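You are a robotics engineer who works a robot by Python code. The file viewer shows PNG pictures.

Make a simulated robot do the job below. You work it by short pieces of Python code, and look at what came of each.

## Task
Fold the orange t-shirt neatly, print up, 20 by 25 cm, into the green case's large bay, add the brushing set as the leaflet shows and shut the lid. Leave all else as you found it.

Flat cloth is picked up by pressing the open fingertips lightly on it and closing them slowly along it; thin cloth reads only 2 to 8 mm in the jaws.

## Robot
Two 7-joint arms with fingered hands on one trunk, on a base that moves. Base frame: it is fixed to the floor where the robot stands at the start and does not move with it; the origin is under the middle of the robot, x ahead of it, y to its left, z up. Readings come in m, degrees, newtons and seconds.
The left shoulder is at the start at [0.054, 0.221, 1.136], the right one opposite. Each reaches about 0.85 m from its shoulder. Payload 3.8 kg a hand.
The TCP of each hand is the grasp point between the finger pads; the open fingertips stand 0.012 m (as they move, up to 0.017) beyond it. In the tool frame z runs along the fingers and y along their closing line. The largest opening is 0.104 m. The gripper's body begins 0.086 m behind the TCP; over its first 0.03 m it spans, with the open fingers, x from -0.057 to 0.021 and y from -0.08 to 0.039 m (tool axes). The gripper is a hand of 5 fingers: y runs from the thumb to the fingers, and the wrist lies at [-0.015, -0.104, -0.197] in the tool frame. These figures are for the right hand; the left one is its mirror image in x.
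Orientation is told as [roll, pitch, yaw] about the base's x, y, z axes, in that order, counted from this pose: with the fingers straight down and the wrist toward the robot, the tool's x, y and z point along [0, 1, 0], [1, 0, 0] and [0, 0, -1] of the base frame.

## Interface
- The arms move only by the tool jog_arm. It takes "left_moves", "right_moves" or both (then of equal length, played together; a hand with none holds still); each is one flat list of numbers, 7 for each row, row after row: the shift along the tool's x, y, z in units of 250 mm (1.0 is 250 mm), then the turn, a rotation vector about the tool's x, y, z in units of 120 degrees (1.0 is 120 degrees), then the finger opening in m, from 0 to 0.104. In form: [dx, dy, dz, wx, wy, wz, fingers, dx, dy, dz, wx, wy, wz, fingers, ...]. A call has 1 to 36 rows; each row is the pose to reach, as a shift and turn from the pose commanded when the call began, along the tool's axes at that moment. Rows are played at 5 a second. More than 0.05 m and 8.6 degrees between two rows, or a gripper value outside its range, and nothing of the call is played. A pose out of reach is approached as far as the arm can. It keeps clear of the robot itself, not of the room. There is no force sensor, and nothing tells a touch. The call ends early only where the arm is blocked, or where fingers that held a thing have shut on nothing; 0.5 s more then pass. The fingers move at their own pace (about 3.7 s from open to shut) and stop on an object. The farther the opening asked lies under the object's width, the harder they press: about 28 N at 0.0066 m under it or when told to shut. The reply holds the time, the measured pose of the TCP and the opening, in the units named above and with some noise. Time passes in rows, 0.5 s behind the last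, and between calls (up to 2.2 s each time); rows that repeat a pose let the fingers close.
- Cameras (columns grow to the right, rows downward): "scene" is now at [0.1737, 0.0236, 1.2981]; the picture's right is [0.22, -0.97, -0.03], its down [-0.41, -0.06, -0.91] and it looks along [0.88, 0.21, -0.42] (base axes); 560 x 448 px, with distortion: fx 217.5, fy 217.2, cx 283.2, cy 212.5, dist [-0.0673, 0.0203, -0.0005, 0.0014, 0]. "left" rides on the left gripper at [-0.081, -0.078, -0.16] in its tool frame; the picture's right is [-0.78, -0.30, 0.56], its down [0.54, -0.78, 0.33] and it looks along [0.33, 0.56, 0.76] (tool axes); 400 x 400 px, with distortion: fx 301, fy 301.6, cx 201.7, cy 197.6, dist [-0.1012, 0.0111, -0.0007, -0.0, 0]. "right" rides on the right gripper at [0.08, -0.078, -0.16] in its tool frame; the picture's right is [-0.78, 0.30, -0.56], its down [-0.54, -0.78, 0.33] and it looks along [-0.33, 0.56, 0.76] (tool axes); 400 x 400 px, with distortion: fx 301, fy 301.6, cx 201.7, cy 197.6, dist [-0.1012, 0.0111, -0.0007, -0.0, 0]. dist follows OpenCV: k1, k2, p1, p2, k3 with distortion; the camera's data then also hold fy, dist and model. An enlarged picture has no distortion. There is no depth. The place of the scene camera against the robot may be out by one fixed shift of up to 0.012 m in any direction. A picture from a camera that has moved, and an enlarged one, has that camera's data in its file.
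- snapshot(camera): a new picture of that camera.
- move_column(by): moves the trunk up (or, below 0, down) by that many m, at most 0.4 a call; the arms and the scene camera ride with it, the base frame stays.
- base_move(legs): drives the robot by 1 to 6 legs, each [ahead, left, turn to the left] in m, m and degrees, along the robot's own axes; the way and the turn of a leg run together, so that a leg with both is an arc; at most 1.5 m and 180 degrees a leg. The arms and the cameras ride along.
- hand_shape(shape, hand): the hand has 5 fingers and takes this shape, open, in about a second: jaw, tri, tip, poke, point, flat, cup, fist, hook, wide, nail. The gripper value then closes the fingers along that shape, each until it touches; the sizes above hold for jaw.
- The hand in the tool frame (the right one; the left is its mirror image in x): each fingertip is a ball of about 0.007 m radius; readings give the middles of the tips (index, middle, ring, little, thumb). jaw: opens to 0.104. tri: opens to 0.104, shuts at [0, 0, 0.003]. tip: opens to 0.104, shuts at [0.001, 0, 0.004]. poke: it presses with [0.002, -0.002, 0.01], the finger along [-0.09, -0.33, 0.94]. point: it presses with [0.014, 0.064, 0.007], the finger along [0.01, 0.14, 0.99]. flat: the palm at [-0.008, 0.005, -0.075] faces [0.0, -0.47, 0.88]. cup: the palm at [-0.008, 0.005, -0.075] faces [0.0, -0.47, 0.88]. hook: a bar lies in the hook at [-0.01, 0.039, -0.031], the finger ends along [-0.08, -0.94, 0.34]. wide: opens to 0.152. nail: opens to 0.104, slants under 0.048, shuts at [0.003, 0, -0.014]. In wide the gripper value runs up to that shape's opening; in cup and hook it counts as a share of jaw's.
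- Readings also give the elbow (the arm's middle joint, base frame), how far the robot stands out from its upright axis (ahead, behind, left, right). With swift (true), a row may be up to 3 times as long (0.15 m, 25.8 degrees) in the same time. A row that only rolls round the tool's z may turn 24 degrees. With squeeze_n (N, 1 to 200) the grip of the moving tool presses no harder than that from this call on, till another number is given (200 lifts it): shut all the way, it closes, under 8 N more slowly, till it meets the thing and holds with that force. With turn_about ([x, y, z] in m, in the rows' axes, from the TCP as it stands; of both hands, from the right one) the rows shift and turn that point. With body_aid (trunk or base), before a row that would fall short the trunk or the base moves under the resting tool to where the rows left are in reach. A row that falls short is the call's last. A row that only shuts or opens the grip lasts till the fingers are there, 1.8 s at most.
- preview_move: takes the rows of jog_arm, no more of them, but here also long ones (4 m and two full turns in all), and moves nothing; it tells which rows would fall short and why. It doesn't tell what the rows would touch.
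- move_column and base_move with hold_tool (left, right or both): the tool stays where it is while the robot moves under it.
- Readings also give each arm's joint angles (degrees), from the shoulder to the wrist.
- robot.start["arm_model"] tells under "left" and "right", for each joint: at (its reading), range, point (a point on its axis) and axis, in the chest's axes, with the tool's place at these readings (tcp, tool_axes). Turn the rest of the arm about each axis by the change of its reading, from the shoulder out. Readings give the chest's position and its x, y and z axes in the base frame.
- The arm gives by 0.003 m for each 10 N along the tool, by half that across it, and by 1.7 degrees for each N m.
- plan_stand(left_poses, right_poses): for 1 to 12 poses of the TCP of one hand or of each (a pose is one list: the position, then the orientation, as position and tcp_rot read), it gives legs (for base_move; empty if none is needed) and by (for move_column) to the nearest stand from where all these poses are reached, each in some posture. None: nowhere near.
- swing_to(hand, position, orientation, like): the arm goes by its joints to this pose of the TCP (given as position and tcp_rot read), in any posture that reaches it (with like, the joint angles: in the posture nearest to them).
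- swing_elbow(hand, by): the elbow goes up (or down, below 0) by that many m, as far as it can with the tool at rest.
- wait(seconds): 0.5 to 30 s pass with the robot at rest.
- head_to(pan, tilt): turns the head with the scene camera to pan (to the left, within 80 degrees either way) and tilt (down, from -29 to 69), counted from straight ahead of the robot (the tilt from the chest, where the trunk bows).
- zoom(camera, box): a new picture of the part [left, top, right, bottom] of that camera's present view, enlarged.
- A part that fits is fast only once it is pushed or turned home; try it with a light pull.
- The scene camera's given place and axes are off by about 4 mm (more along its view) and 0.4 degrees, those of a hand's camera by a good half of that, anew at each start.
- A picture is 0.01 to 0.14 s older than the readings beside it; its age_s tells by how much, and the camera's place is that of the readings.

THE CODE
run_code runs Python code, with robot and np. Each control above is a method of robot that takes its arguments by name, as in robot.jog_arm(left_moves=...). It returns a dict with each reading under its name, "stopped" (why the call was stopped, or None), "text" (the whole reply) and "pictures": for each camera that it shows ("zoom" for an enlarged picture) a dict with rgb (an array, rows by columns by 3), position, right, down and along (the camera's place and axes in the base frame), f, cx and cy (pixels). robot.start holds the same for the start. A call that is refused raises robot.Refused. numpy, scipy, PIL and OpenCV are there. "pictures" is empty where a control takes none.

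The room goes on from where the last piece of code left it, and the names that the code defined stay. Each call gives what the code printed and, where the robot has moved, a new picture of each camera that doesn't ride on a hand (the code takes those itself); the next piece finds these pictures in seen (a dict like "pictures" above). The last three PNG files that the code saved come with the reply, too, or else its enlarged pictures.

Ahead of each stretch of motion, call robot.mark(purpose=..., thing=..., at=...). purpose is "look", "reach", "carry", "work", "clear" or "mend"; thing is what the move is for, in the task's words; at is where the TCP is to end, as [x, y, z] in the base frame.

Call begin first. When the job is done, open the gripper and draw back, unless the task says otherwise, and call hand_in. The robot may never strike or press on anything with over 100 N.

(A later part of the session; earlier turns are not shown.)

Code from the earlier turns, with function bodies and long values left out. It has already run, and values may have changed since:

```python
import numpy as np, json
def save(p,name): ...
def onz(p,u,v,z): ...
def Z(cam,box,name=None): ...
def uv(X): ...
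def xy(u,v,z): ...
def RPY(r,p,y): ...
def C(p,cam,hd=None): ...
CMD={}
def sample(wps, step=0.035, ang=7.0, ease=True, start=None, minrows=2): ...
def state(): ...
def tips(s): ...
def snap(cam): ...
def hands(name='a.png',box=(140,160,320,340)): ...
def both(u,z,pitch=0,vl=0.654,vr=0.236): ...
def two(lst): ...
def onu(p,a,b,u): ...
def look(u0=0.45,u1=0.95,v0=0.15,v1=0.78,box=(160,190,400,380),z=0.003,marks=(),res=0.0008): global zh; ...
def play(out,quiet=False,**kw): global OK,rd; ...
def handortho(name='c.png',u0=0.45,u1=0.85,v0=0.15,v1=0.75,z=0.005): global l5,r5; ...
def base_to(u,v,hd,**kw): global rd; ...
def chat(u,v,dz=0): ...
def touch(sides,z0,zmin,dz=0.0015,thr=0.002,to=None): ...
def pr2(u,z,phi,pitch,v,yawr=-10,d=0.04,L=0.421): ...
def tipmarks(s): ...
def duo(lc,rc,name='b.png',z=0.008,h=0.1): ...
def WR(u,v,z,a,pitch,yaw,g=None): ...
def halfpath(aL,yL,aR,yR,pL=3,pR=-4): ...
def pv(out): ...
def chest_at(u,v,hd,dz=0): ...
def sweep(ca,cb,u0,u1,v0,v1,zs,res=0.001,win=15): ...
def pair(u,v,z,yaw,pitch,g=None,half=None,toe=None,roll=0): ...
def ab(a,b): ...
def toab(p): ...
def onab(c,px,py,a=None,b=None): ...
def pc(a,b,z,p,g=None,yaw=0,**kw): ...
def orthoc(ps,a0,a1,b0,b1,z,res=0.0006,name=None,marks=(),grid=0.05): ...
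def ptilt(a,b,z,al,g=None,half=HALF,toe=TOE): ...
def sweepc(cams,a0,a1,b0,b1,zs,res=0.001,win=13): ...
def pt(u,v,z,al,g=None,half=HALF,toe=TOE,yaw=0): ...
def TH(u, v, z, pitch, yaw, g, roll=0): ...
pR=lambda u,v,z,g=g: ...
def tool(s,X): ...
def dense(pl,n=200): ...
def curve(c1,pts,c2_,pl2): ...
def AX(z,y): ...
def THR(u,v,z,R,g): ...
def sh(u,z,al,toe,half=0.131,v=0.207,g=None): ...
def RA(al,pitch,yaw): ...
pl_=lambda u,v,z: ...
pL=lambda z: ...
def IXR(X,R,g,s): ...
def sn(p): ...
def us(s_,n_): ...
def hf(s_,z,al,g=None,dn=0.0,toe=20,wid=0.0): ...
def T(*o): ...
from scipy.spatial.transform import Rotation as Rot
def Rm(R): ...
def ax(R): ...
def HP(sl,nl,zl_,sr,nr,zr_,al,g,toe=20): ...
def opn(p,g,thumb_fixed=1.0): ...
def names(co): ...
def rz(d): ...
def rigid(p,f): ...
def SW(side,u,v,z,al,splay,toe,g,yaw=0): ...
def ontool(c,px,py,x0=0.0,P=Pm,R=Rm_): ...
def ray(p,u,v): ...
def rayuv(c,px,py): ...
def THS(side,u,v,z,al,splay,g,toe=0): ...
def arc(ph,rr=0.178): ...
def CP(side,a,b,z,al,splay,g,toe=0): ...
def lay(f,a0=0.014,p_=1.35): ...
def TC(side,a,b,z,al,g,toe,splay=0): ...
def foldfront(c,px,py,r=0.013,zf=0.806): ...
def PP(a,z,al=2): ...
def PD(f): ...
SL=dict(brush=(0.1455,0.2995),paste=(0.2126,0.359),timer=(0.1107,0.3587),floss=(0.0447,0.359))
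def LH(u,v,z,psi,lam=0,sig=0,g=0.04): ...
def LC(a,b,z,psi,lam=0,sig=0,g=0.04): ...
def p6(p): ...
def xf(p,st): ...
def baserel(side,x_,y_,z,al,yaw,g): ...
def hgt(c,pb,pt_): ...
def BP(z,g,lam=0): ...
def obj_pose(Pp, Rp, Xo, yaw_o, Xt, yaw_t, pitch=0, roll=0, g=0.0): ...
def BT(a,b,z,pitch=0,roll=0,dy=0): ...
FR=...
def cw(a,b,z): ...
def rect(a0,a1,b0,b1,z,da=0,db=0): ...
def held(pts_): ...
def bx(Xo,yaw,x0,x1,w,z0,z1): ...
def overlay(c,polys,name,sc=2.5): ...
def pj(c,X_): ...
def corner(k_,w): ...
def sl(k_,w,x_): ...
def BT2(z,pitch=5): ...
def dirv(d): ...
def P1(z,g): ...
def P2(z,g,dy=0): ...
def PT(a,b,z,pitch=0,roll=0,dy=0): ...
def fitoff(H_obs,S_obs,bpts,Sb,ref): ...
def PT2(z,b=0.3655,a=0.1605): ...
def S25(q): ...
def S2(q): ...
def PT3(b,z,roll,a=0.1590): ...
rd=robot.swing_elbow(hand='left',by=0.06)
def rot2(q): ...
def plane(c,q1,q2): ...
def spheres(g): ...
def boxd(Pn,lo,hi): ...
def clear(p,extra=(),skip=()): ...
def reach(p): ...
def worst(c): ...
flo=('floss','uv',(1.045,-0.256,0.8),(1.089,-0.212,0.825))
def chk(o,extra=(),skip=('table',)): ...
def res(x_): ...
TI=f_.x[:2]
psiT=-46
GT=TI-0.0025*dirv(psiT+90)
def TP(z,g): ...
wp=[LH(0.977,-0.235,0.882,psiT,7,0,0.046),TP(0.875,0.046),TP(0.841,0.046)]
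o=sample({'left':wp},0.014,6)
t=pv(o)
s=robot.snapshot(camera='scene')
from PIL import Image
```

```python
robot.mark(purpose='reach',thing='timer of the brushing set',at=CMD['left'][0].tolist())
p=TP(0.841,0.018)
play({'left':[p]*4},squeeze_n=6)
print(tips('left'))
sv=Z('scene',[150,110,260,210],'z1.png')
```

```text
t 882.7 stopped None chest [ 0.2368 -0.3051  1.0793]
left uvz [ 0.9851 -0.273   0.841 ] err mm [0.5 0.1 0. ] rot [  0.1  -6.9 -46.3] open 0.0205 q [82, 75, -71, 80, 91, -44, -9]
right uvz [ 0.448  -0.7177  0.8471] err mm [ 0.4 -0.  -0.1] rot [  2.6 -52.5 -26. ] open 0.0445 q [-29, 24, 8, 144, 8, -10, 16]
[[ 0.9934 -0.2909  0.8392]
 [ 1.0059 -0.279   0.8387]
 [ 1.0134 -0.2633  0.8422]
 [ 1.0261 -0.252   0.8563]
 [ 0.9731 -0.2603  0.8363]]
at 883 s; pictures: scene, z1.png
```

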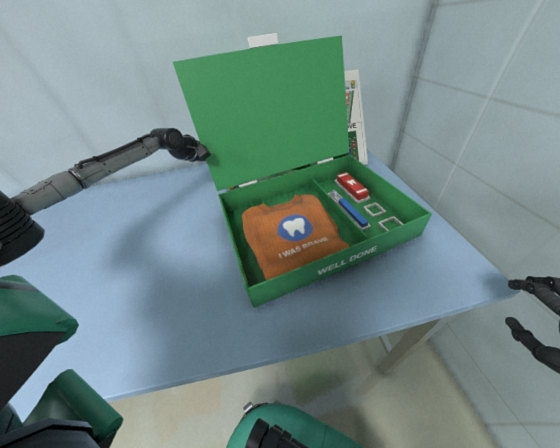

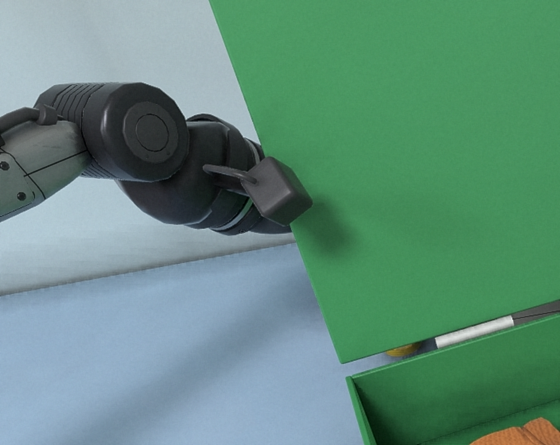

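```python
P_pick=np.array(rd['left_position']); R_pick=RPY(*rd['left_tcp_rot'])
tp=tips('left'); 
print([k for k in rd if 'tip' in k])
print(GT,psiT,TI)
gH=0.014
way=[TP(0.851,gH),LH(0.981,-0.255,0.868,-46,7,0,gH),LH(0.972,-0.225,0.880,-46,7,0,gH),LH(0.955,-0.175,0.893,-44,7,0,gH),LH(0.90,-0.135,0.915,-38,7,0,gH),LH(0.79,-0.15,0.94,-28,7,0,gH)]
o=sample({'left':way},0.02,5)
for p in o['left']:
    pp=[p[0],p[1],0.021]
    c_=clear(pp,[flo],('table',)); print(np.round(uv(p[0]),3),worst(c_),round(c_['lid'],4),round(c_['leaf'],4),round(reach(p),3))
print(flo)
sv=Z('scene',[215,170,255,200],'z1.png')
```

```text
['left_fingertips', 'right_fingertips']
[ 0.9846 -0.2731] -46 [ 0.9864 -0.2714]
[ 0.985 -0.273  0.848] ('lid', 0.0153) 0.0153 0.0223 0.511
[ 0.984 -0.268  0.859] ('lid', 0.0189) 0.0189 0.0289 0.509
[ 0.98  -0.251  0.87 ] ('lid', 0.027) 0.027 0.0476 0.505
[ 0.975 -0.234  0.877] ('lid', 0.0378) 0.0378 0.0664 0.5
[ 0.97  -0.216  0.883] ('lid', 0.0495) 0.0495 0.0858 0.495
[ 0.965 -0.197  0.887] ('lid', 0.0576) 0.0576 0.1063 0.491
[ 0.958 -0.18   0.891] ('lid', 0.0662) 0.0662 0.1253 0.485
[ 0.948 -0.167  0.896] ('lid', 0.0676) 0.0676 0.142 0.474
[ 0.934 -0.155  0.903] ('lid', 0.0708) 0.0708 0.1602 0.46
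[ 0.918 -0.144  0.909] ('lid', 0.0764) 0.0764 0.1783 0.444
[ 0.902 -0.136  0.914] ('lid', 0.0829) 0.0829 0.1946 0.427
[ 0.886 -0.131  0.919] ('lid', 0.0888) 0.0888 0.2081 0.41
[ 0.868 -0.129  0.924] ('lid', 0.094) 0.094 0.2204 0.391
[ 0.851 -0.13   0.928] ('lid', 0.0975) 0.0975 0.2316 0.371
[ 0.832 -0.134  0.932] ('lid', 0.1001) 0.1001 0.2419 0.35
[ 0.812 -0.14   0.936] ('lid', 0.1027) 0.1027 0.2515 0.327
[ 0.797 -0.146  0.939] ('lid', 0.1044) 0.1044 0.2582 0.309
[ 0.79 -0.15  0.94] ('lid', 0.1056) 0.1056 0.2614 0.301
('floss', 'uv', (1.045, -0.256, 0.8), (1.089, -0.212, 0.825))
at 883 s; pictures: z1.png
```

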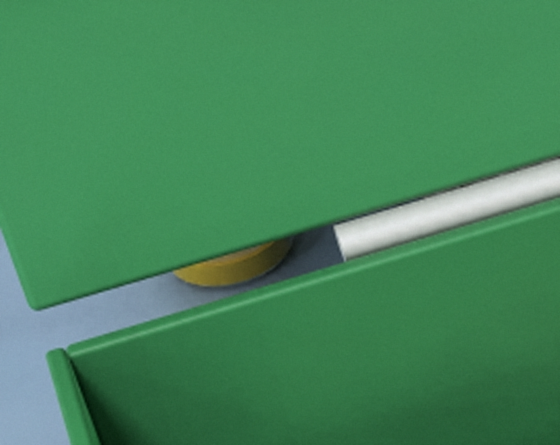

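```python
way=[TP(0.851,gH),LH(0.981,-0.255,0.868,-46,7,0,gH),LH(0.972,-0.225,0.880,-46,7,0,gH),LH(0.955,-0.175,0.893,-44,7,0,gH),LH(0.90,-0.135,0.915,-38,7,0,gH)]
robot.mark(purpose='carry',thing='timer of the brushing set',at=cw(0.1107,0.3587,0.845).tolist())
play({'left':[TP(0.841,gH)]*2},quiet=True,squeeze_n=6)
print(rd['left_opening'])
P_pick=np.array(rd['left_position']); R_pick=RPY(*rd['left_tcp_rot'])
if rd['left_opening']>0.0175:
    o=sample({'left':way},0.016,5)
    play(o)
    print(tips('left'),rd['left_elbow'])
    cl=snap('left'); save(cl,'l.png')
    Image.fromarray(cl['rgb']).resize((1000,1000),Image.LANCZOS).save('l.png')
    sv=Z('scene',[110,110,220,210],'z1.png')
```

```text
0.0203
t 886.6 stopped None chest [ 0.237  -0.3055  1.0778]
left uvz [ 0.9004 -0.1346  0.9148] err mm [ 0.4  0.4 -0.2] rot [  0.3  -7.  -38.2] open 0.0194 q [84, 108, -70, 105, 100, -45, -6]
right uvz [ 0.4479 -0.7177  0.8471] err mm [ 0.3 -0.  -0.1] rot [  2.5 -52.5 -26. ] open 0.0445 q [-29, 24, 8, 144, 8, -11, 16]
[[ 0.9107 -0.1505  0.9133]
 [ 0.9219 -0.1375  0.9126]
 [ 0.9269 -0.1197  0.9161]
 [ 0.9379 -0.1079  0.9302]
 [ 0.8868 -0.1237  0.91  ]] [0.453, 0.2809, 1.0991]
at 887 s; pictures: scene, l.png, z1.png
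```

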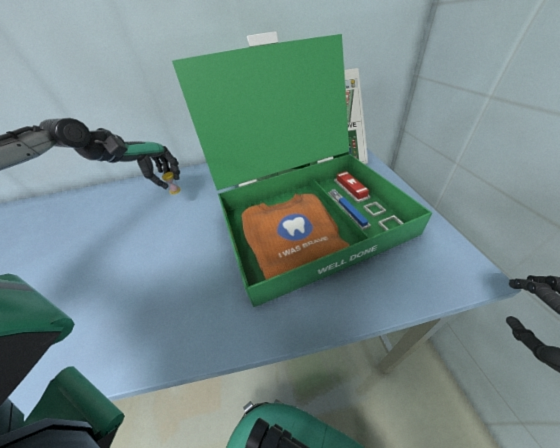

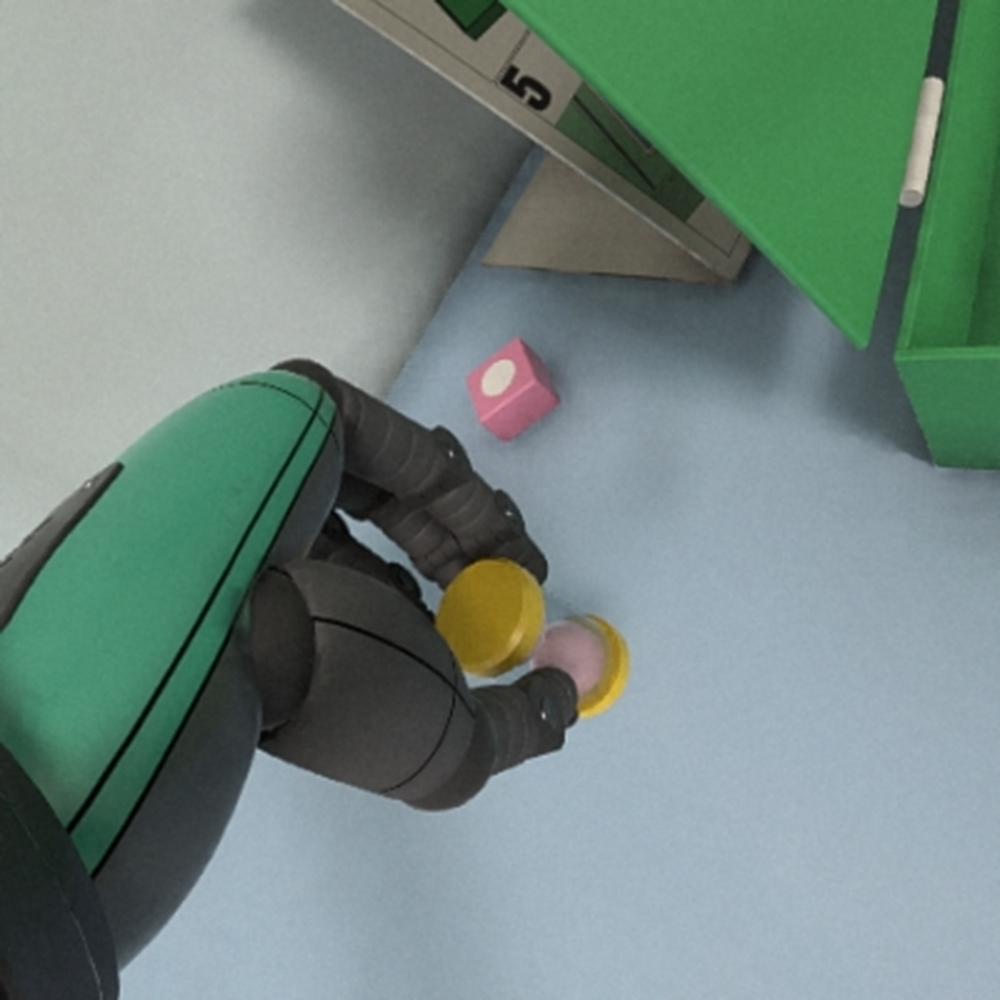

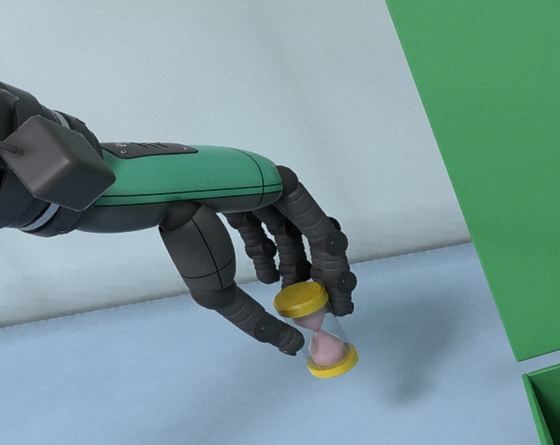

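```python
zl=Z('left',[165,205,265,305],'zl.png')
zs=Z('scene',[155,160,195,200],'zs.png')
zf=Z('left',[170,120,240,190],'zf.png')
print(zl['rgb'].shape,zs['rgb'].shape)
```

```text
(400, 400, 3) (445, 560, 3)
at 887 s; pictures: zl.png, zs.png, zf.png
```

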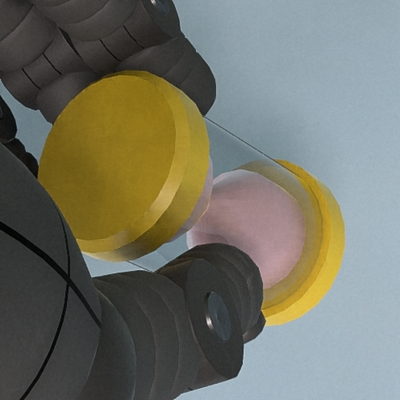

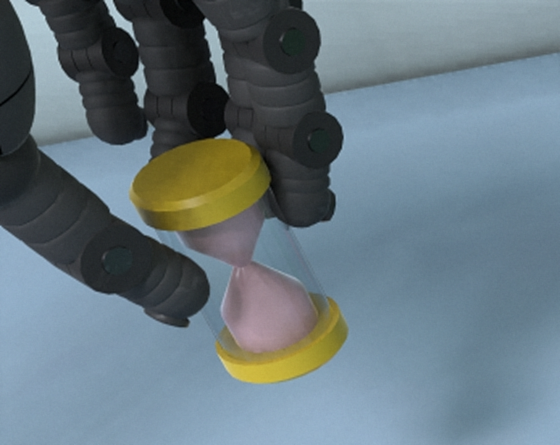

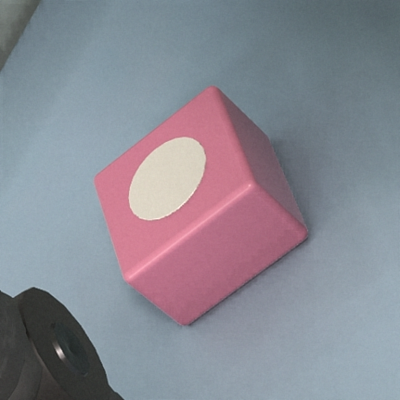

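```python
czl=C(zl,'left'); czs=C(zs,'scene'); czf=C(zf,'left')
Pn=np.array(rd['left_position']); Rn=RPY(*rd['left_tcp_rot'])
b0,t0=held([xy(*TI,0.803),xy(*TI,0.855)])
def circ(c_,ax,r_,n=40):
    ax=ax/np.linalg.norm(ax); e1=np.cross(ax,[1,0,0]); e1/=np.linalg.norm(e1); e2=np.cross(ax,e1)
    th=np.linspace(0,2*np.pi,n); return [c_+r_*(np.cos(t)*e1+np.sin(t)*e2) for t in th]
def tmodel(b,t,r_=0.0145,h=0.006):
    ax=(t-b)/np.linalg.norm(t-b)
    return [(circ(b,ax,r_),'red'),(circ(b+h*ax,ax,r_),'red'),(circ(t,ax,r_),'blue'),(circ(t-h*ax,ax,r_),'blue'),([b,t],'white')]
overlay(czl,tmodel(b0,t0),'o1.png',2.5); overlay(czs,tmodel(b0,t0),'o2.png',2)
print(uv(b0),uv(t0))
for q in [(216,86),(254,186),(128,281),(95,179)]: print(np.round(uv(onz(czf,*q,0.825)),4))
for q in [(309,235),(185,325)]: print(np.round(uv(onz(czf,*q,0.803)),4))
print(np.round(uv(onz(czf,167,179,0.825)),4))
```

```text
[ 0.9016 -0.1327  0.8767] [ 0.9014 -0.1328  0.9287]
[ 1.0681 -0.2638  0.825 ]
[ 1.0403 -0.2417  0.825 ]
[ 1.0617 -0.2136  0.825 ]
[ 1.0904 -0.2354  0.825 ]
[ 1.041  -0.2424  0.803 ]
[ 1.0627 -0.2141  0.803 ]
[ 1.0671 -0.2391  0.825 ]
at 887 s; pictures: o1.png, o2.png
```

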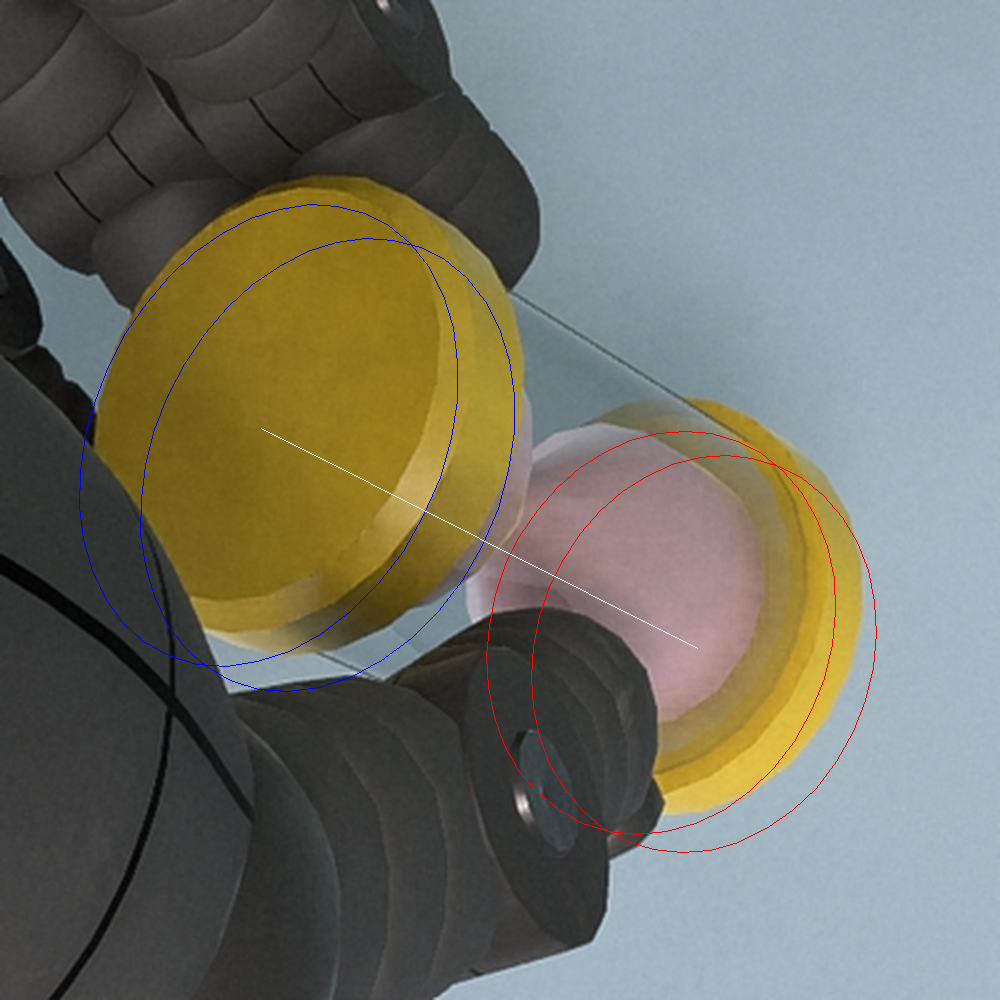

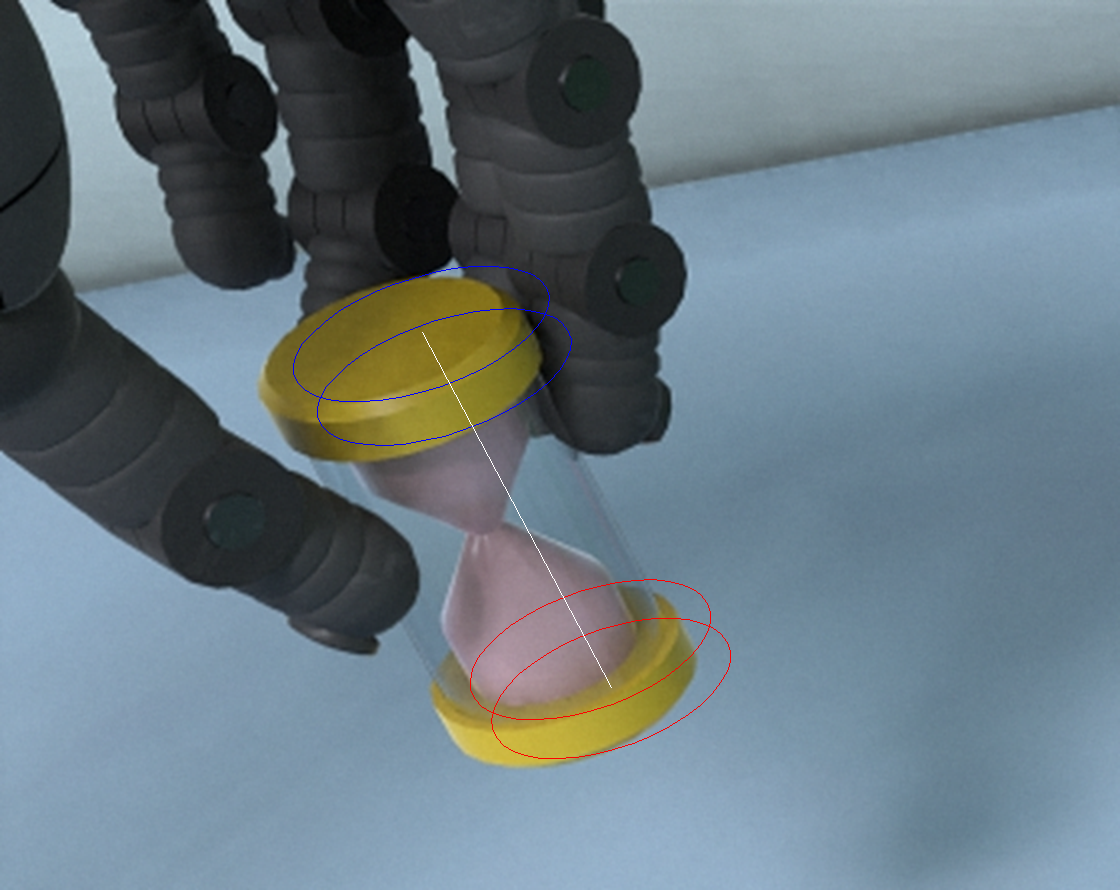

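```python
from scipy.optimize import least_squares
# silhouette points (overlay px): hand cam 2.5x, scene 2x
Htop=[(96,425),(135,308),(215,218),(300,178),(370,180),(455,235),(512,315),(523,390),(500,500),(440,585),(380,630),(320,653),(250,645)]
Hbot=[(700,400),(760,420),(822,480),(858,550),(860,620),(835,700),(775,770),(715,805),(670,815)]
Stop=[(260,385),(290,325),(360,290),(450,277),(510,297),(541,355),(520,395),(440,445),(360,461),(295,450)]
Sbot=[(431,695),(445,735),(475,760),(520,767),(590,755),(660,715),(694,665),(680,610)]
from scipy.spatial import ConvexHull
def sd(poly,q):
    hl=ConvexHull(poly); return np.max(hl.equations[:,:2]@np.array(q)+hl.equations[:,2])
def caps(b,ax,r_,H,h=0.0068,ch=0.0013):
    top=circ(b+H*ax,ax,r_-ch)+circ(b+(H-ch)*ax,ax,r_)+circ(b+(H-h)*ax,ax,r_)
    bot=circ(b,ax,r_-ch)+circ(b+ch*ax,ax,r_)+circ(b+h*ax,ax,r_)
    return top,bot
def res(x):
    b=b0+x[:3]; ax=np.array([x[3],x[4],1.]); ax/=np.linalg.norm(ax)
    top,bot=caps(b,ax,x[5],x[6]); r_=[]
    for c_,sc,off,A,B in [(czl,2.5,np.zeros(2),Htop,Hbot),(czs,2,x[7:9],Stop,Sbot)]:
        for M,pts_ in [(top,A),(bot,B)]:
            poly=np.array([(pj(c_,X_)+0.5)*sc+off for X_ in M]); r_+=[sd(poly,q) for q in pts_]
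    r_+=[(x[2])*3000]
    return np.array(r_)
f_=least_squares(res,[0,0,0,0,0,0.015,0.052,-30,0],x_scale=[1e-3]*3+[0.02]*2+[1e-3]*2+[5,5],diff_step=None)
print(np.round(f_.x,4),np.round(f_.fun,1))
x=f_.x; bT=b0+x[:3]; axT=np.array([x[3],x[4],1.]); axT/=np.linalg.norm(axT)
bT_t=Rn.T@(bT-Pn); axT_t=Rn.T@axT; rT=x[5]; HT=x[6]
print('foot in tool',bT_t,'axis in tool',axT_t,'uv',uv(bT),uv(axT))
```

```text
[  0.0039  -0.0005  -0.0023  -0.0242  -0.0161   0.0147   0.0535 -61.6052
  14.981 ] [-2.6 -1.7 -1.9 -0.4  0.6 -4.9 -2.9 -1.3  2.5  0.2 -1.1 -0.2 -4.3 -1.1
  4.1 -3.5  1.4  0.6  0.1 -3.3 -1.   1.2  0.1  6.1  3.1  0.9  0.5  3.
  1.2  1.7 -0.1  1.3  1.3  6.7  3.5  1.6  0.4 -0.3  2.   7.7 -6.8]
foot in tool [ 0.0028 -0.0014  0.0405] axis in tool [-0.0179  0.1043 -0.9944] uv [ 0.9051 -0.1344  0.8744] [-0.0282 -0.0072  0.9996]
at 887 s; pictures: none, as the robot has not moved
```

```python
def TPL(a,b,zf,psi=-8,g=0.014):
    R=LC(a,b,0.85,psi,7,0)[1]; ax=R@axT_t; w=np.cross(ax,[0,0,1.]); R=Rot.from_rotvec(w/np.linalg.norm(w)*np.arcsin(np.linalg.norm(w))).as_matrix()@R
    return [cw(a,b,zf)-R@bT_t,R,g]
way=[LH(0.80,-0.165,0.945,-28,7,0,gH),LC(0.135,0.08,0.945,-24,7,0,gH),LC(0.115,0.25,0.925,-13,7,0,gH),TPL(0.1107,0.3587,0.845)]
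o=sample({'left':way},0.028,5)
for p in o['left']:
    pp=[p[0],p[1],0.021]; ft=p[0]+p[1]@bT_t
    c_=clear(pp,[],('table',)); print(np.round(toab(uv(ft)[:2]),3),round(ft[2],3),worst(c_),round(reach(p),3))
print(pv(o))
for g_ in (0.021,0.045):
    p=TPL(0.1107,0.3587,0.806,g=g_); print({k:round(v,4) for k,v in clear(p,[],('table',)).items()},reach(p),uv(p[0]))
```

```text
[ 0.349 -0.115] 0.878 ('lid', 0.0838) 0.413
[ 0.325 -0.117] 0.886 ('lid', 0.0865) 0.387
[ 0.295 -0.118] 0.896 ('lid', 0.09) 0.353
[ 0.27  -0.113] 0.903 ('lid', 0.0916) 0.325
[ 0.254 -0.1  ] 0.905 ('lid', 0.0867) 0.305
[ 0.241 -0.082] 0.905 ('lid', 0.0789) 0.291
[ 0.226 -0.061] 0.905 ('lid', 0.0748) 0.277
[ 0.211 -0.038] 0.905 ('left', 0.0683) 0.266
[ 0.195 -0.012] 0.905 ('left', 0.0642) 0.258
[0.179 0.013] 0.905 ('left', 0.0609) 0.256
[0.163 0.039] 0.905 ('left', 0.0662) 0.258
[0.148 0.064] 0.905 ('left', 0.0789) 0.265
[0.135 0.087] 0.905 ('shirt', 0.0918) 0.276
[0.127 0.112] 0.903 ('shirt', 0.0906) 0.293
[0.122 0.139] 0.901 ('shirt', 0.0882) 0.316
[0.121 0.168] 0.898 ('shirt', 0.0848) 0.342
[0.121 0.196] 0.893 ('shirt', 0.0807) 0.37
[0.12  0.225] 0.889 ('shirt', 0.0761) 0.399
[0.119 0.252] 0.884 ('shirt', 0.0712) 0.426
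[0.116 0.278] 0.877 ('div', 0.0688) 0.452
[0.114 0.304] 0.868 ('div', 0.0671) 0.477
[0.112 0.33 ] 0.858 ('right', 0.0554) 0.503
[0.111 0.35 ] 0.849 ('right', 0.0345) 0.523
[0.111 0.359] 0.845 ('right', 0.0248) 0.532
every row is in reach
{'lid': 0.1385, 'leaf': 0.2009, 'back': 0.1295, 'front': 0.0553, 'left': 0.3026, 'right': 0.02, 'div': 0.0464, 'shirt': 0.0633, 'brush': 0.0279, 'paste': 0.0207} 0.5333329079115811 [ 0.7439 -0.647   0.8465]
{'lid': 0.1268, 'leaf': 0.1903, 'back': 0.1178, 'front': 0.0504, 'left': 0.3042, 'right': 0.0188, 'div': 0.0485, 'shirt': 0.0652, 'brush': 0.0299, 'paste': 0.0128} 0.5333329079115811 [ 0.7439 -0.647   0.8465]
at 887 s; pictures: scene
```

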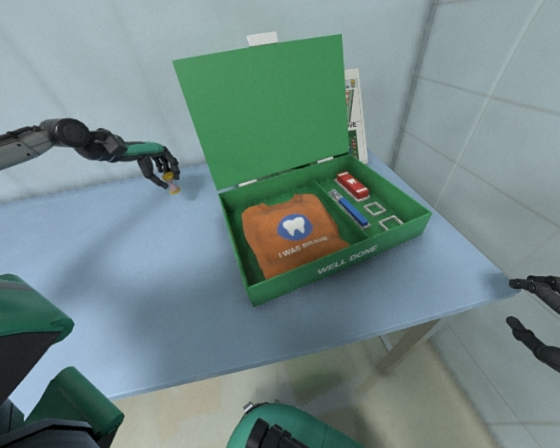

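```python
way=[LH(0.80,-0.168,0.945,-28,7,0,gH),LC(0.145,0.08,0.945,-24,7,0,gH),LC(0.118,0.25,0.922,-13,7,0,gH),TPL(0.1107,0.3587,0.838)]
o=sample({'left':way},0.028,5)
play(o)
print(rd['left_elbow'])
cl=snap('left'); cl_h=C(cl,'left')
def slots(z=0.813): return [(rect(*FR[k],z),'red') for k in FR]
Pn=np.array(rd['left_position']); Rn=RPY(*rd['left_tcp_rot'])
bT=Pn+Rn@bT_t; tT=bT+Rn@axT_t*HT
overlay(cl_h,slots()+tmodel(bT,tT,rT),'o1.png',2.5)
zs=Z('scene',[335,170,415,240]); cs_h=C(zs,'scene'); overlay(cs_h,slots()+tmodel(bT,tT,rT),'o2.png',2)
```

```text
t 891.9 stopped None chest [ 0.2372 -0.3058  1.0785]
left uvz [ 0.7442 -0.647   0.8779] err mm [ 0.2 -0.1 -0.6] rot [-0.9 -6.2  2. ] open 0.0194 q [92, 8, -76, 74, 32, -103, 92]
right uvz [ 0.448  -0.7178  0.8471] err mm [ 0.5 -0.2 -0.1] rot [  2.6 -52.5 -26. ] open 0.0445 q [-29, 24, 8, 144, 8, -10, 16]
[0.7049, -0.0779, 1.021]
at 892 s; pictures: scene, o1.png, o2.png
```

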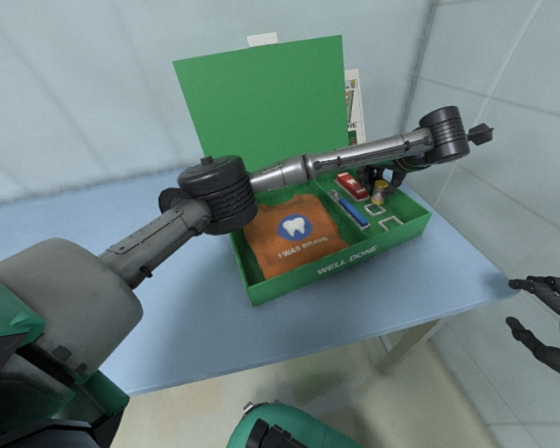

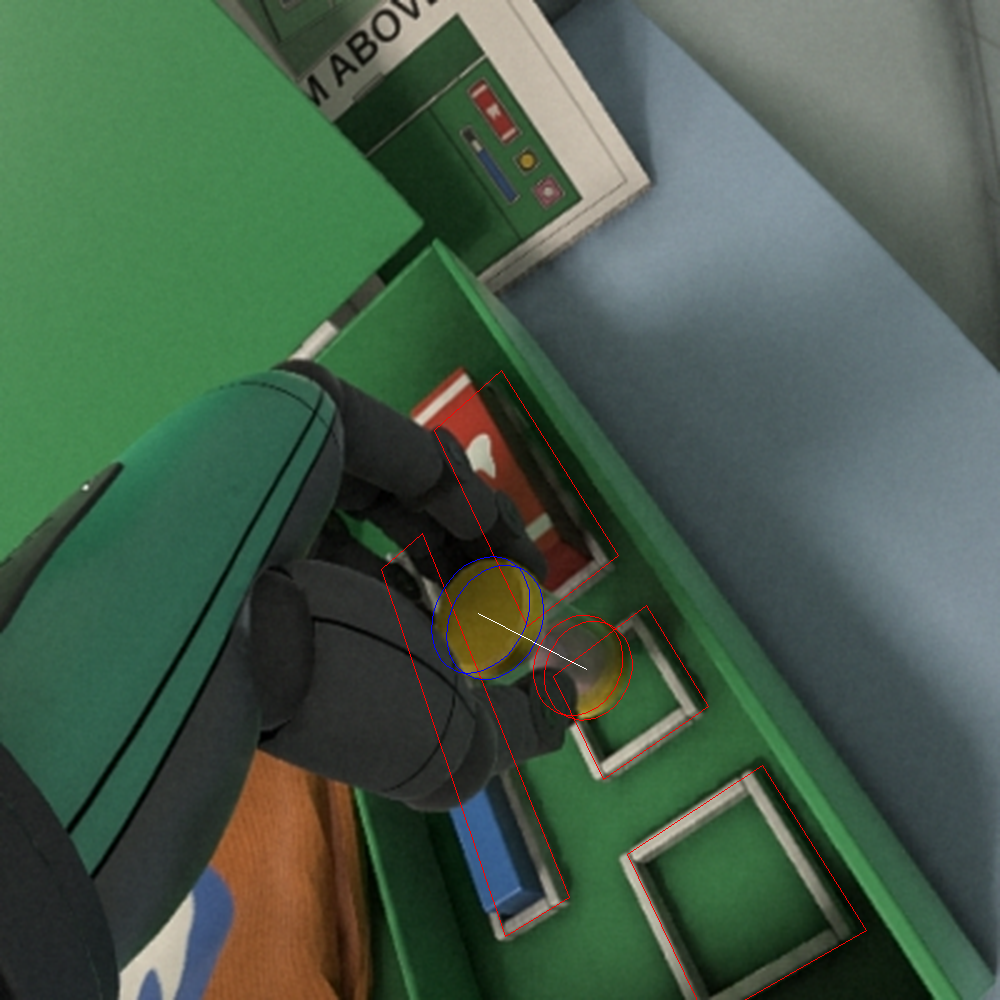

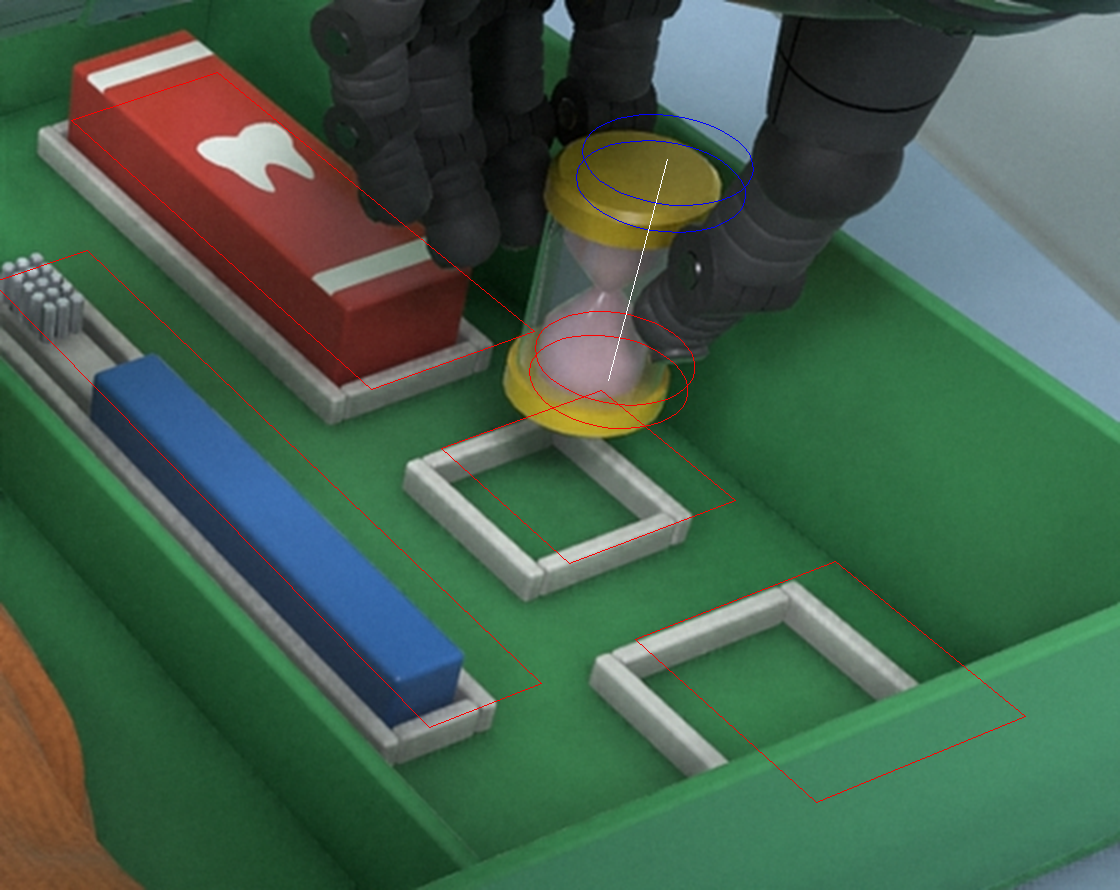

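```python
print([(j['range']) for j in robot.start['arm_model']['left']['joints']] if isinstance(robot.start['arm_model']['left'],dict) and 'joints' in robot.start['arm_model']['left'] else robot.start['arm_model']['left'])
zl=Z('left',[165,205,295,335]); czl=C(zl,'left'); overlay(czl,[],'o1.png',2.5)
zs=Z('scene',[359,177,397,225]); czs=C(zs,'scene'); overlay(czs,[],'o2.png',2)
print(zs['rgb'].shape)
```

```text
{'at': [120.0, 47.27, -69.61, 88.59, 79.18, -98.39, 38.26], 'range': [[-66.0, 170.0], [-23.0, 147.0], [-147.0, 147.0], [2.0, 144.0], [-164.0, 164.0], [-115.0, 115.0], [-172.0, 172.0]], 'point': [[0.0397, 0.1521, 0.0002], [0.0397, 0.2211, 0.0002], [0.0911, 0.2855, 0.03], [0.2237, 0.4168, 0.1185], [0.2866, 0.3742, 0.1967], [0.3839, 0.2364, 0.3426], [0.4232, 0.2364, 0.3041]], 'axis': [[0.0, -1.0, 0.0], [-0.5003, 0.0, 0.8659], [-0.5875, -0.7346, -0.3395], [0.6905, -0.2364, -0.6836], [-0.4363, 0.6177, -0.6543], [-0.4371, -0.7811, -0.4459], [-0.7145, 0.0004, 0.6997]], 'slides': [False, False, False, False, False, False, False], 'tcp': [0.5166, 0.2216, 0.1631], 'tool_axes': [[0.005, 1.0, 0.0045], [0.9887, -0.0056, 0.1495], [0.1496, 0.0037, -0.9887]]}
(445, 560, 3)
at 892 s; pictures: o1.png, o2.png
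```

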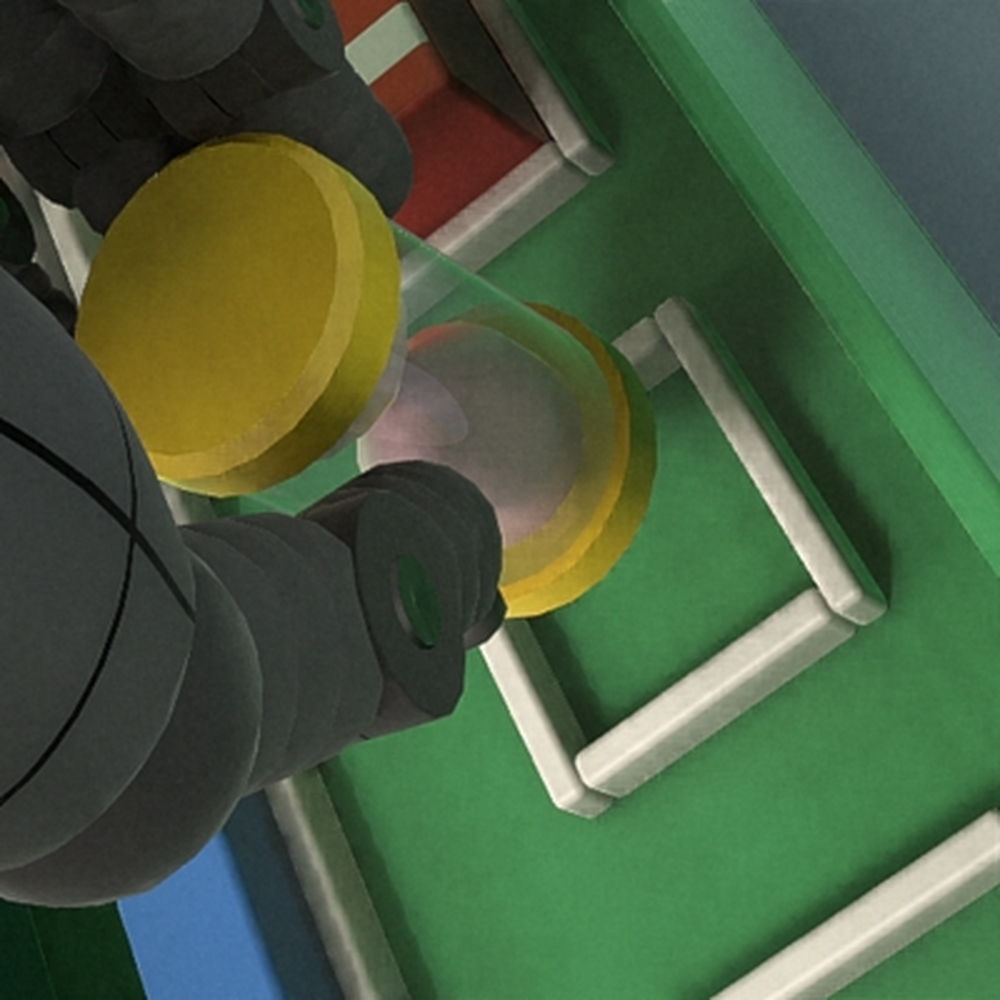

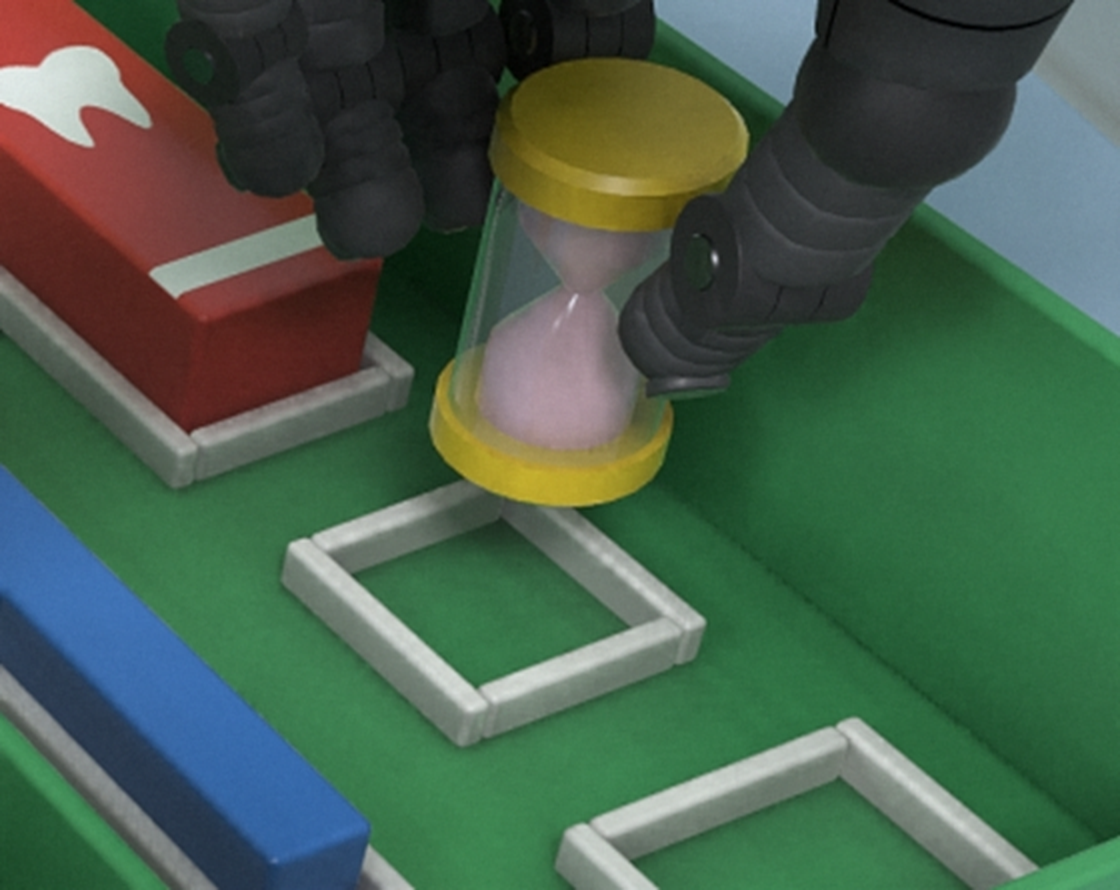

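```python
Htop=[(77,325),(100,238),(160,172),(235,138),(290,137),(350,172),(393,225),(400,290),(385,370),(335,445),(290,482),(240,497),(190,492)]
Hbot=[(530,303),(580,320),(630,372),(655,430),(656,480),(635,540),(590,590),(545,613),(510,617)]
Stop=[(490,140),(500,100),(540,70),(600,57),(670,65),(725,95),(750,135),(500,185),(560,220),(630,232)]
Sbot=[(430,420),(440,378),(445,465),(490,493),(560,506),(620,495),(660,465),(673,420)]
HS=[((1,1,1),(677,297)),((-1,1,1),(865,596)),((-1,-1,1),(557,807)),((-1,1,0),(888,610)),((-1,-1,0),(590,820))]
SS=[((1,-1,1),(288,543)),((-1,-1,1),(466,718)),((-1,1,1),(707,621)),((-1,-1,0),(462,748)),((-1,1,0),(699,657)),((1,-1,0),(280,580))]
def fitT(bT,Htop,Hbot,Stop,Sbot,HS,SS):
    def scn(x,k):
        th=np.radians(x[14]); da,db=k[0]*x[12],k[1]*x[12]
        return cw(0.1107+x[9]+da+th*db,0.3587+x[10]+db-th*da,0.806+x[11]+k[2]*x[13])
    def res(x):
        b=bT+x[:3]; ax=np.array([x[3],x[4],1.]); ax/=np.linalg.norm(ax)
        top,bot=caps(b,ax,x[5],x[6]); r_=[]
        for c_,sc,off,A,B,S_ in [(czl,2.5,np.zeros(2),Htop,Hbot,HS),(czs,2,x[7:9],Stop,Sbot,SS)]:
            for M,pts_ in [(top,A),(bot,B)]:
                poly=np.array([(pj(c_,X_)+0.5)*sc+off for X_ in M]); r_+=[sd(poly,q) for q in pts_]
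            for k,q in S_: r_+=list((pj(c_,scn(x,k))+0.5)*sc+off-q)
        r_+=list(x[:3]*1500)
        return np.array(r_)
    f_=least_squares(res,[0,0,0,0,0,0.0147,0.0535,-40,15,0,0,0,0.02,0.008,0],x_scale=[1e-3]*3+[0.02]*2+[1e-3]*2+[5,5]+[1e-3]*5+[1])
    x=f_.x; print(np.round(x,4)); print(np.round(f_.fun,1))
    b=bT+x[:3]; print('foot ab',np.round(toab(uv(b)[:2]),4),round(b[2],4),'slot',np.round([0.1107+x[9],0.3587+x[10],0.806+x[11]],4),'tilt uv deg',np.degrees(uv(np.array([x[3],x[4],1.]))[:2]))
    return x
xT=fitT(bT,Htop,Hbot,Stop,Sbot,HS,SS)
```

```text
[  0.0007   0.0013  -0.0024   0.0069   0.0057   0.0151   0.0534 -23.8334
   8.6209   0.0016  -0.0034  -0.0021   0.0197   0.0066  -0.0408]
[-1.6  3.7 -0.8 -3.7  1.3  1.1  2.4 -1.9 -0.2 -1.   1.4 -0.1 -0.4 -0.7
  1.9 -5.2 -0.8  1.6  2.   0.3 -0.8 -2.4  2.6 -1.5 -1.4 -0.4  0.6  2.7
  0.7 -0.1 -2.2 -0.8 -0.2  0.2 -0.   1.2  2.9  2.1  0.8  2.7  1.8  1.6
 -1.8 -2.   3.   1.4 -0.8 -2.5 -1.  -0.1 -1.4  3.2  4.1 -5.3  0.4  1.7
 -0.8 -0.5 -2.3  0.6 -0.5  0.5  1.1  2.  -3.6]
foot ab [0.1124 0.3579] 0.835 slot [0.1123 0.3553 0.8039] tilt uv deg [0.4783 0.1779]
at 892 s; pictures: none, as the robot has not moved
```

```python
aT,bTb=0.1107-0.0001,0.3587-0.0026
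o=sample({'left':[TPL(aT,bTb,0.830),TPL(aT,bTb,0.817)]},0.008,4)
play(o)
Pn=np.array(rd['left_position']); Rn=RPY(*rd['left_tcp_rot']); bT=Pn+Rn@bT_t
zl=Z('left',[165,205,295,335]); czl=C(zl,'left'); overlay(czl,[],'o1.png',2.5)
zs=Z('scene',[359,177,397,225]); czs=C(zs,'scene'); overlay(czs,[],'o2.png',2)
print(rd['left_elbow'])
```

```text
t 893.3 stopped None chest [ 0.2372 -0.3058  1.0785]
left uvz [ 0.7443 -0.6445  0.8564] err mm [ 0.9 -0.1 -1.1] rot [-0.9 -6.2  2. ] open 0.0194 q [90, 9, -77, 74, 31, -102, 94]
right uvz [ 0.448  -0.7178  0.847 ] err mm [ 0.5 -0.2 -0.2] rot [  2.6 -52.5 -26. ] open 0.0445 q [-29, 24, 8, 144, 8, -10, 16]
[0.704, -0.075, 1.0102]
at 893 s; pictures: scene, o1.png, o2.png
```

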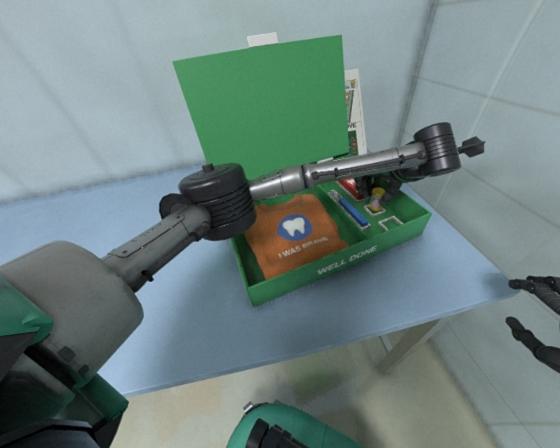

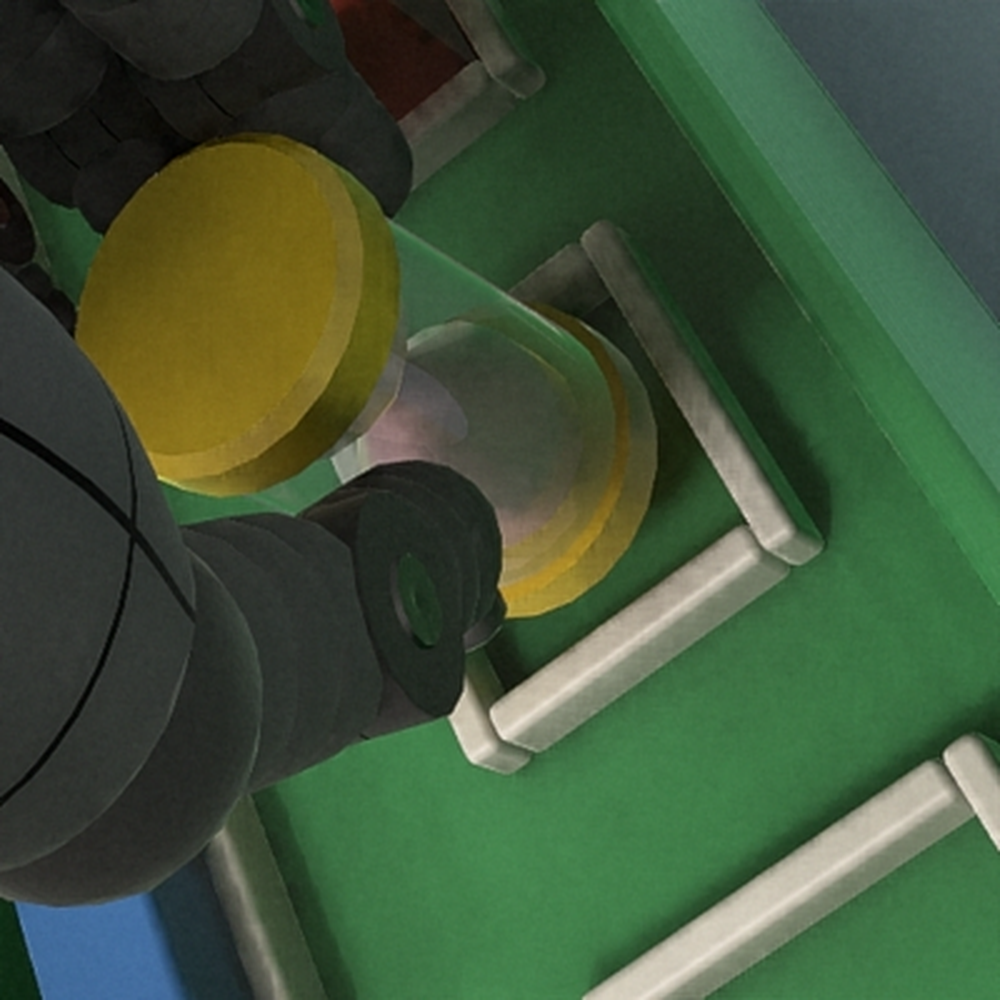

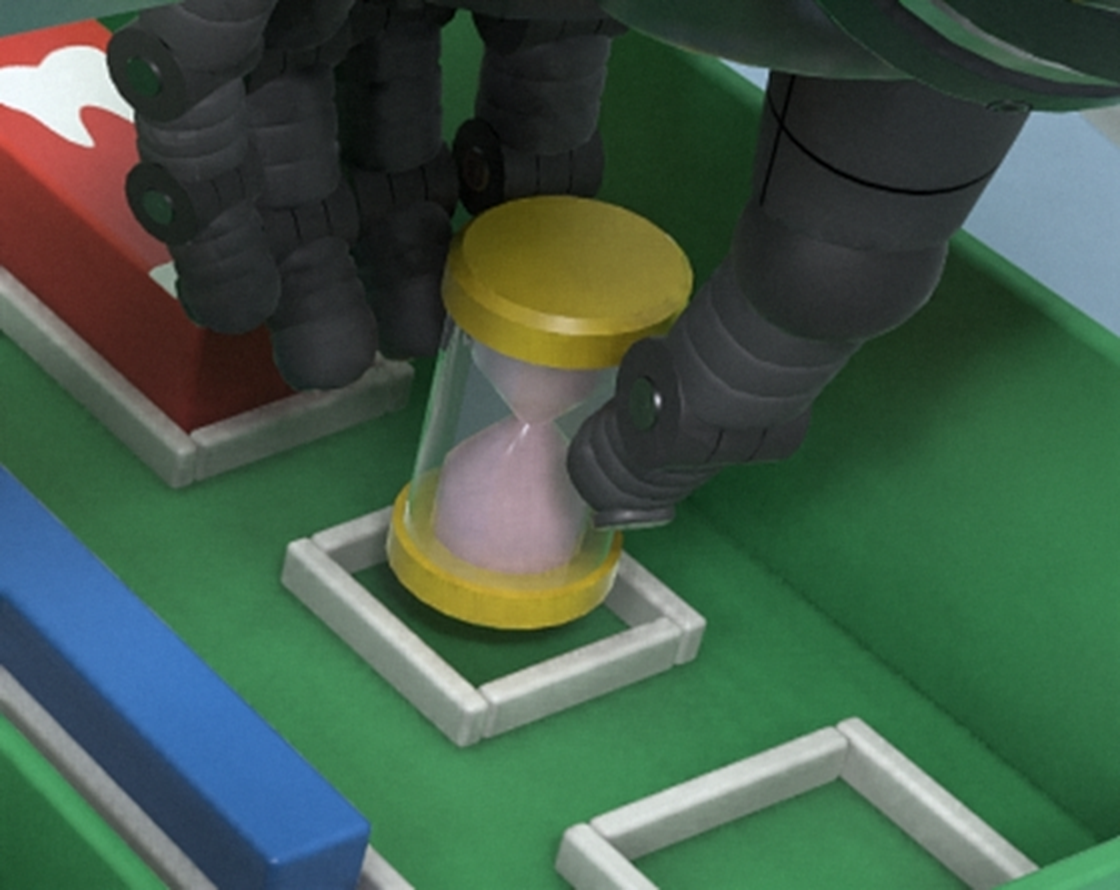

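```python
Stop=[(443,280),(455,235),(495,205),(555,196),(620,205),(672,235),(693,275),(450,322),(510,358),(580,369)]
Sbot=[(387,545),(397,500),(402,585),(445,615),(510,630),(570,621),(608,594),(622,548)]
HS=[((1,1,1),(607,220)),((-1,1,1),(797,531)),((-1,-1,1),(470,763)),((-1,1,0),(824,548)),((-1,-1,0),(508,775))]
xT2=fitT(bT,Htop,Hbot,Stop,Sbot,HS,SS)
```

```text
[  0.0006   0.0012  -0.0025   0.007    0.0078   0.0151   0.0534 -23.171
   7.8856   0.0018  -0.0033  -0.0024   0.0197   0.0066  -0.0215]
[-1.4  3.9 -0.6 -3.6  1.3  1.1  2.5 -1.7  0.1 -0.7  1.6  0.  -0.3 -0.6
  1.9 -5.2 -1.   1.4  1.8  0.2 -1.  -2.5  1.  -1.4 -0.3  0.4  1.   0.6
  1.1  0.2 -2.9 -0.2 -1.1 -1.   1.7  0.5  2.6  2.5 -0.7  4.2  1.9  0.4
 -1.8 -1.3  0.8  1.   0.5 -0.4 -0.5 -0.9 -1.4  3.3  4.2 -5.1  0.4  1.7
 -0.7 -0.4 -2.3  0.7 -0.5  0.6  0.8  1.8 -3.8]
foot ab [0.1127 0.3556] 0.8134 slot [0.1125 0.3554 0.8036] tilt uv deg [0.5278 0.2866]
at 893 s; pictures: none, as the robot has not moved
```

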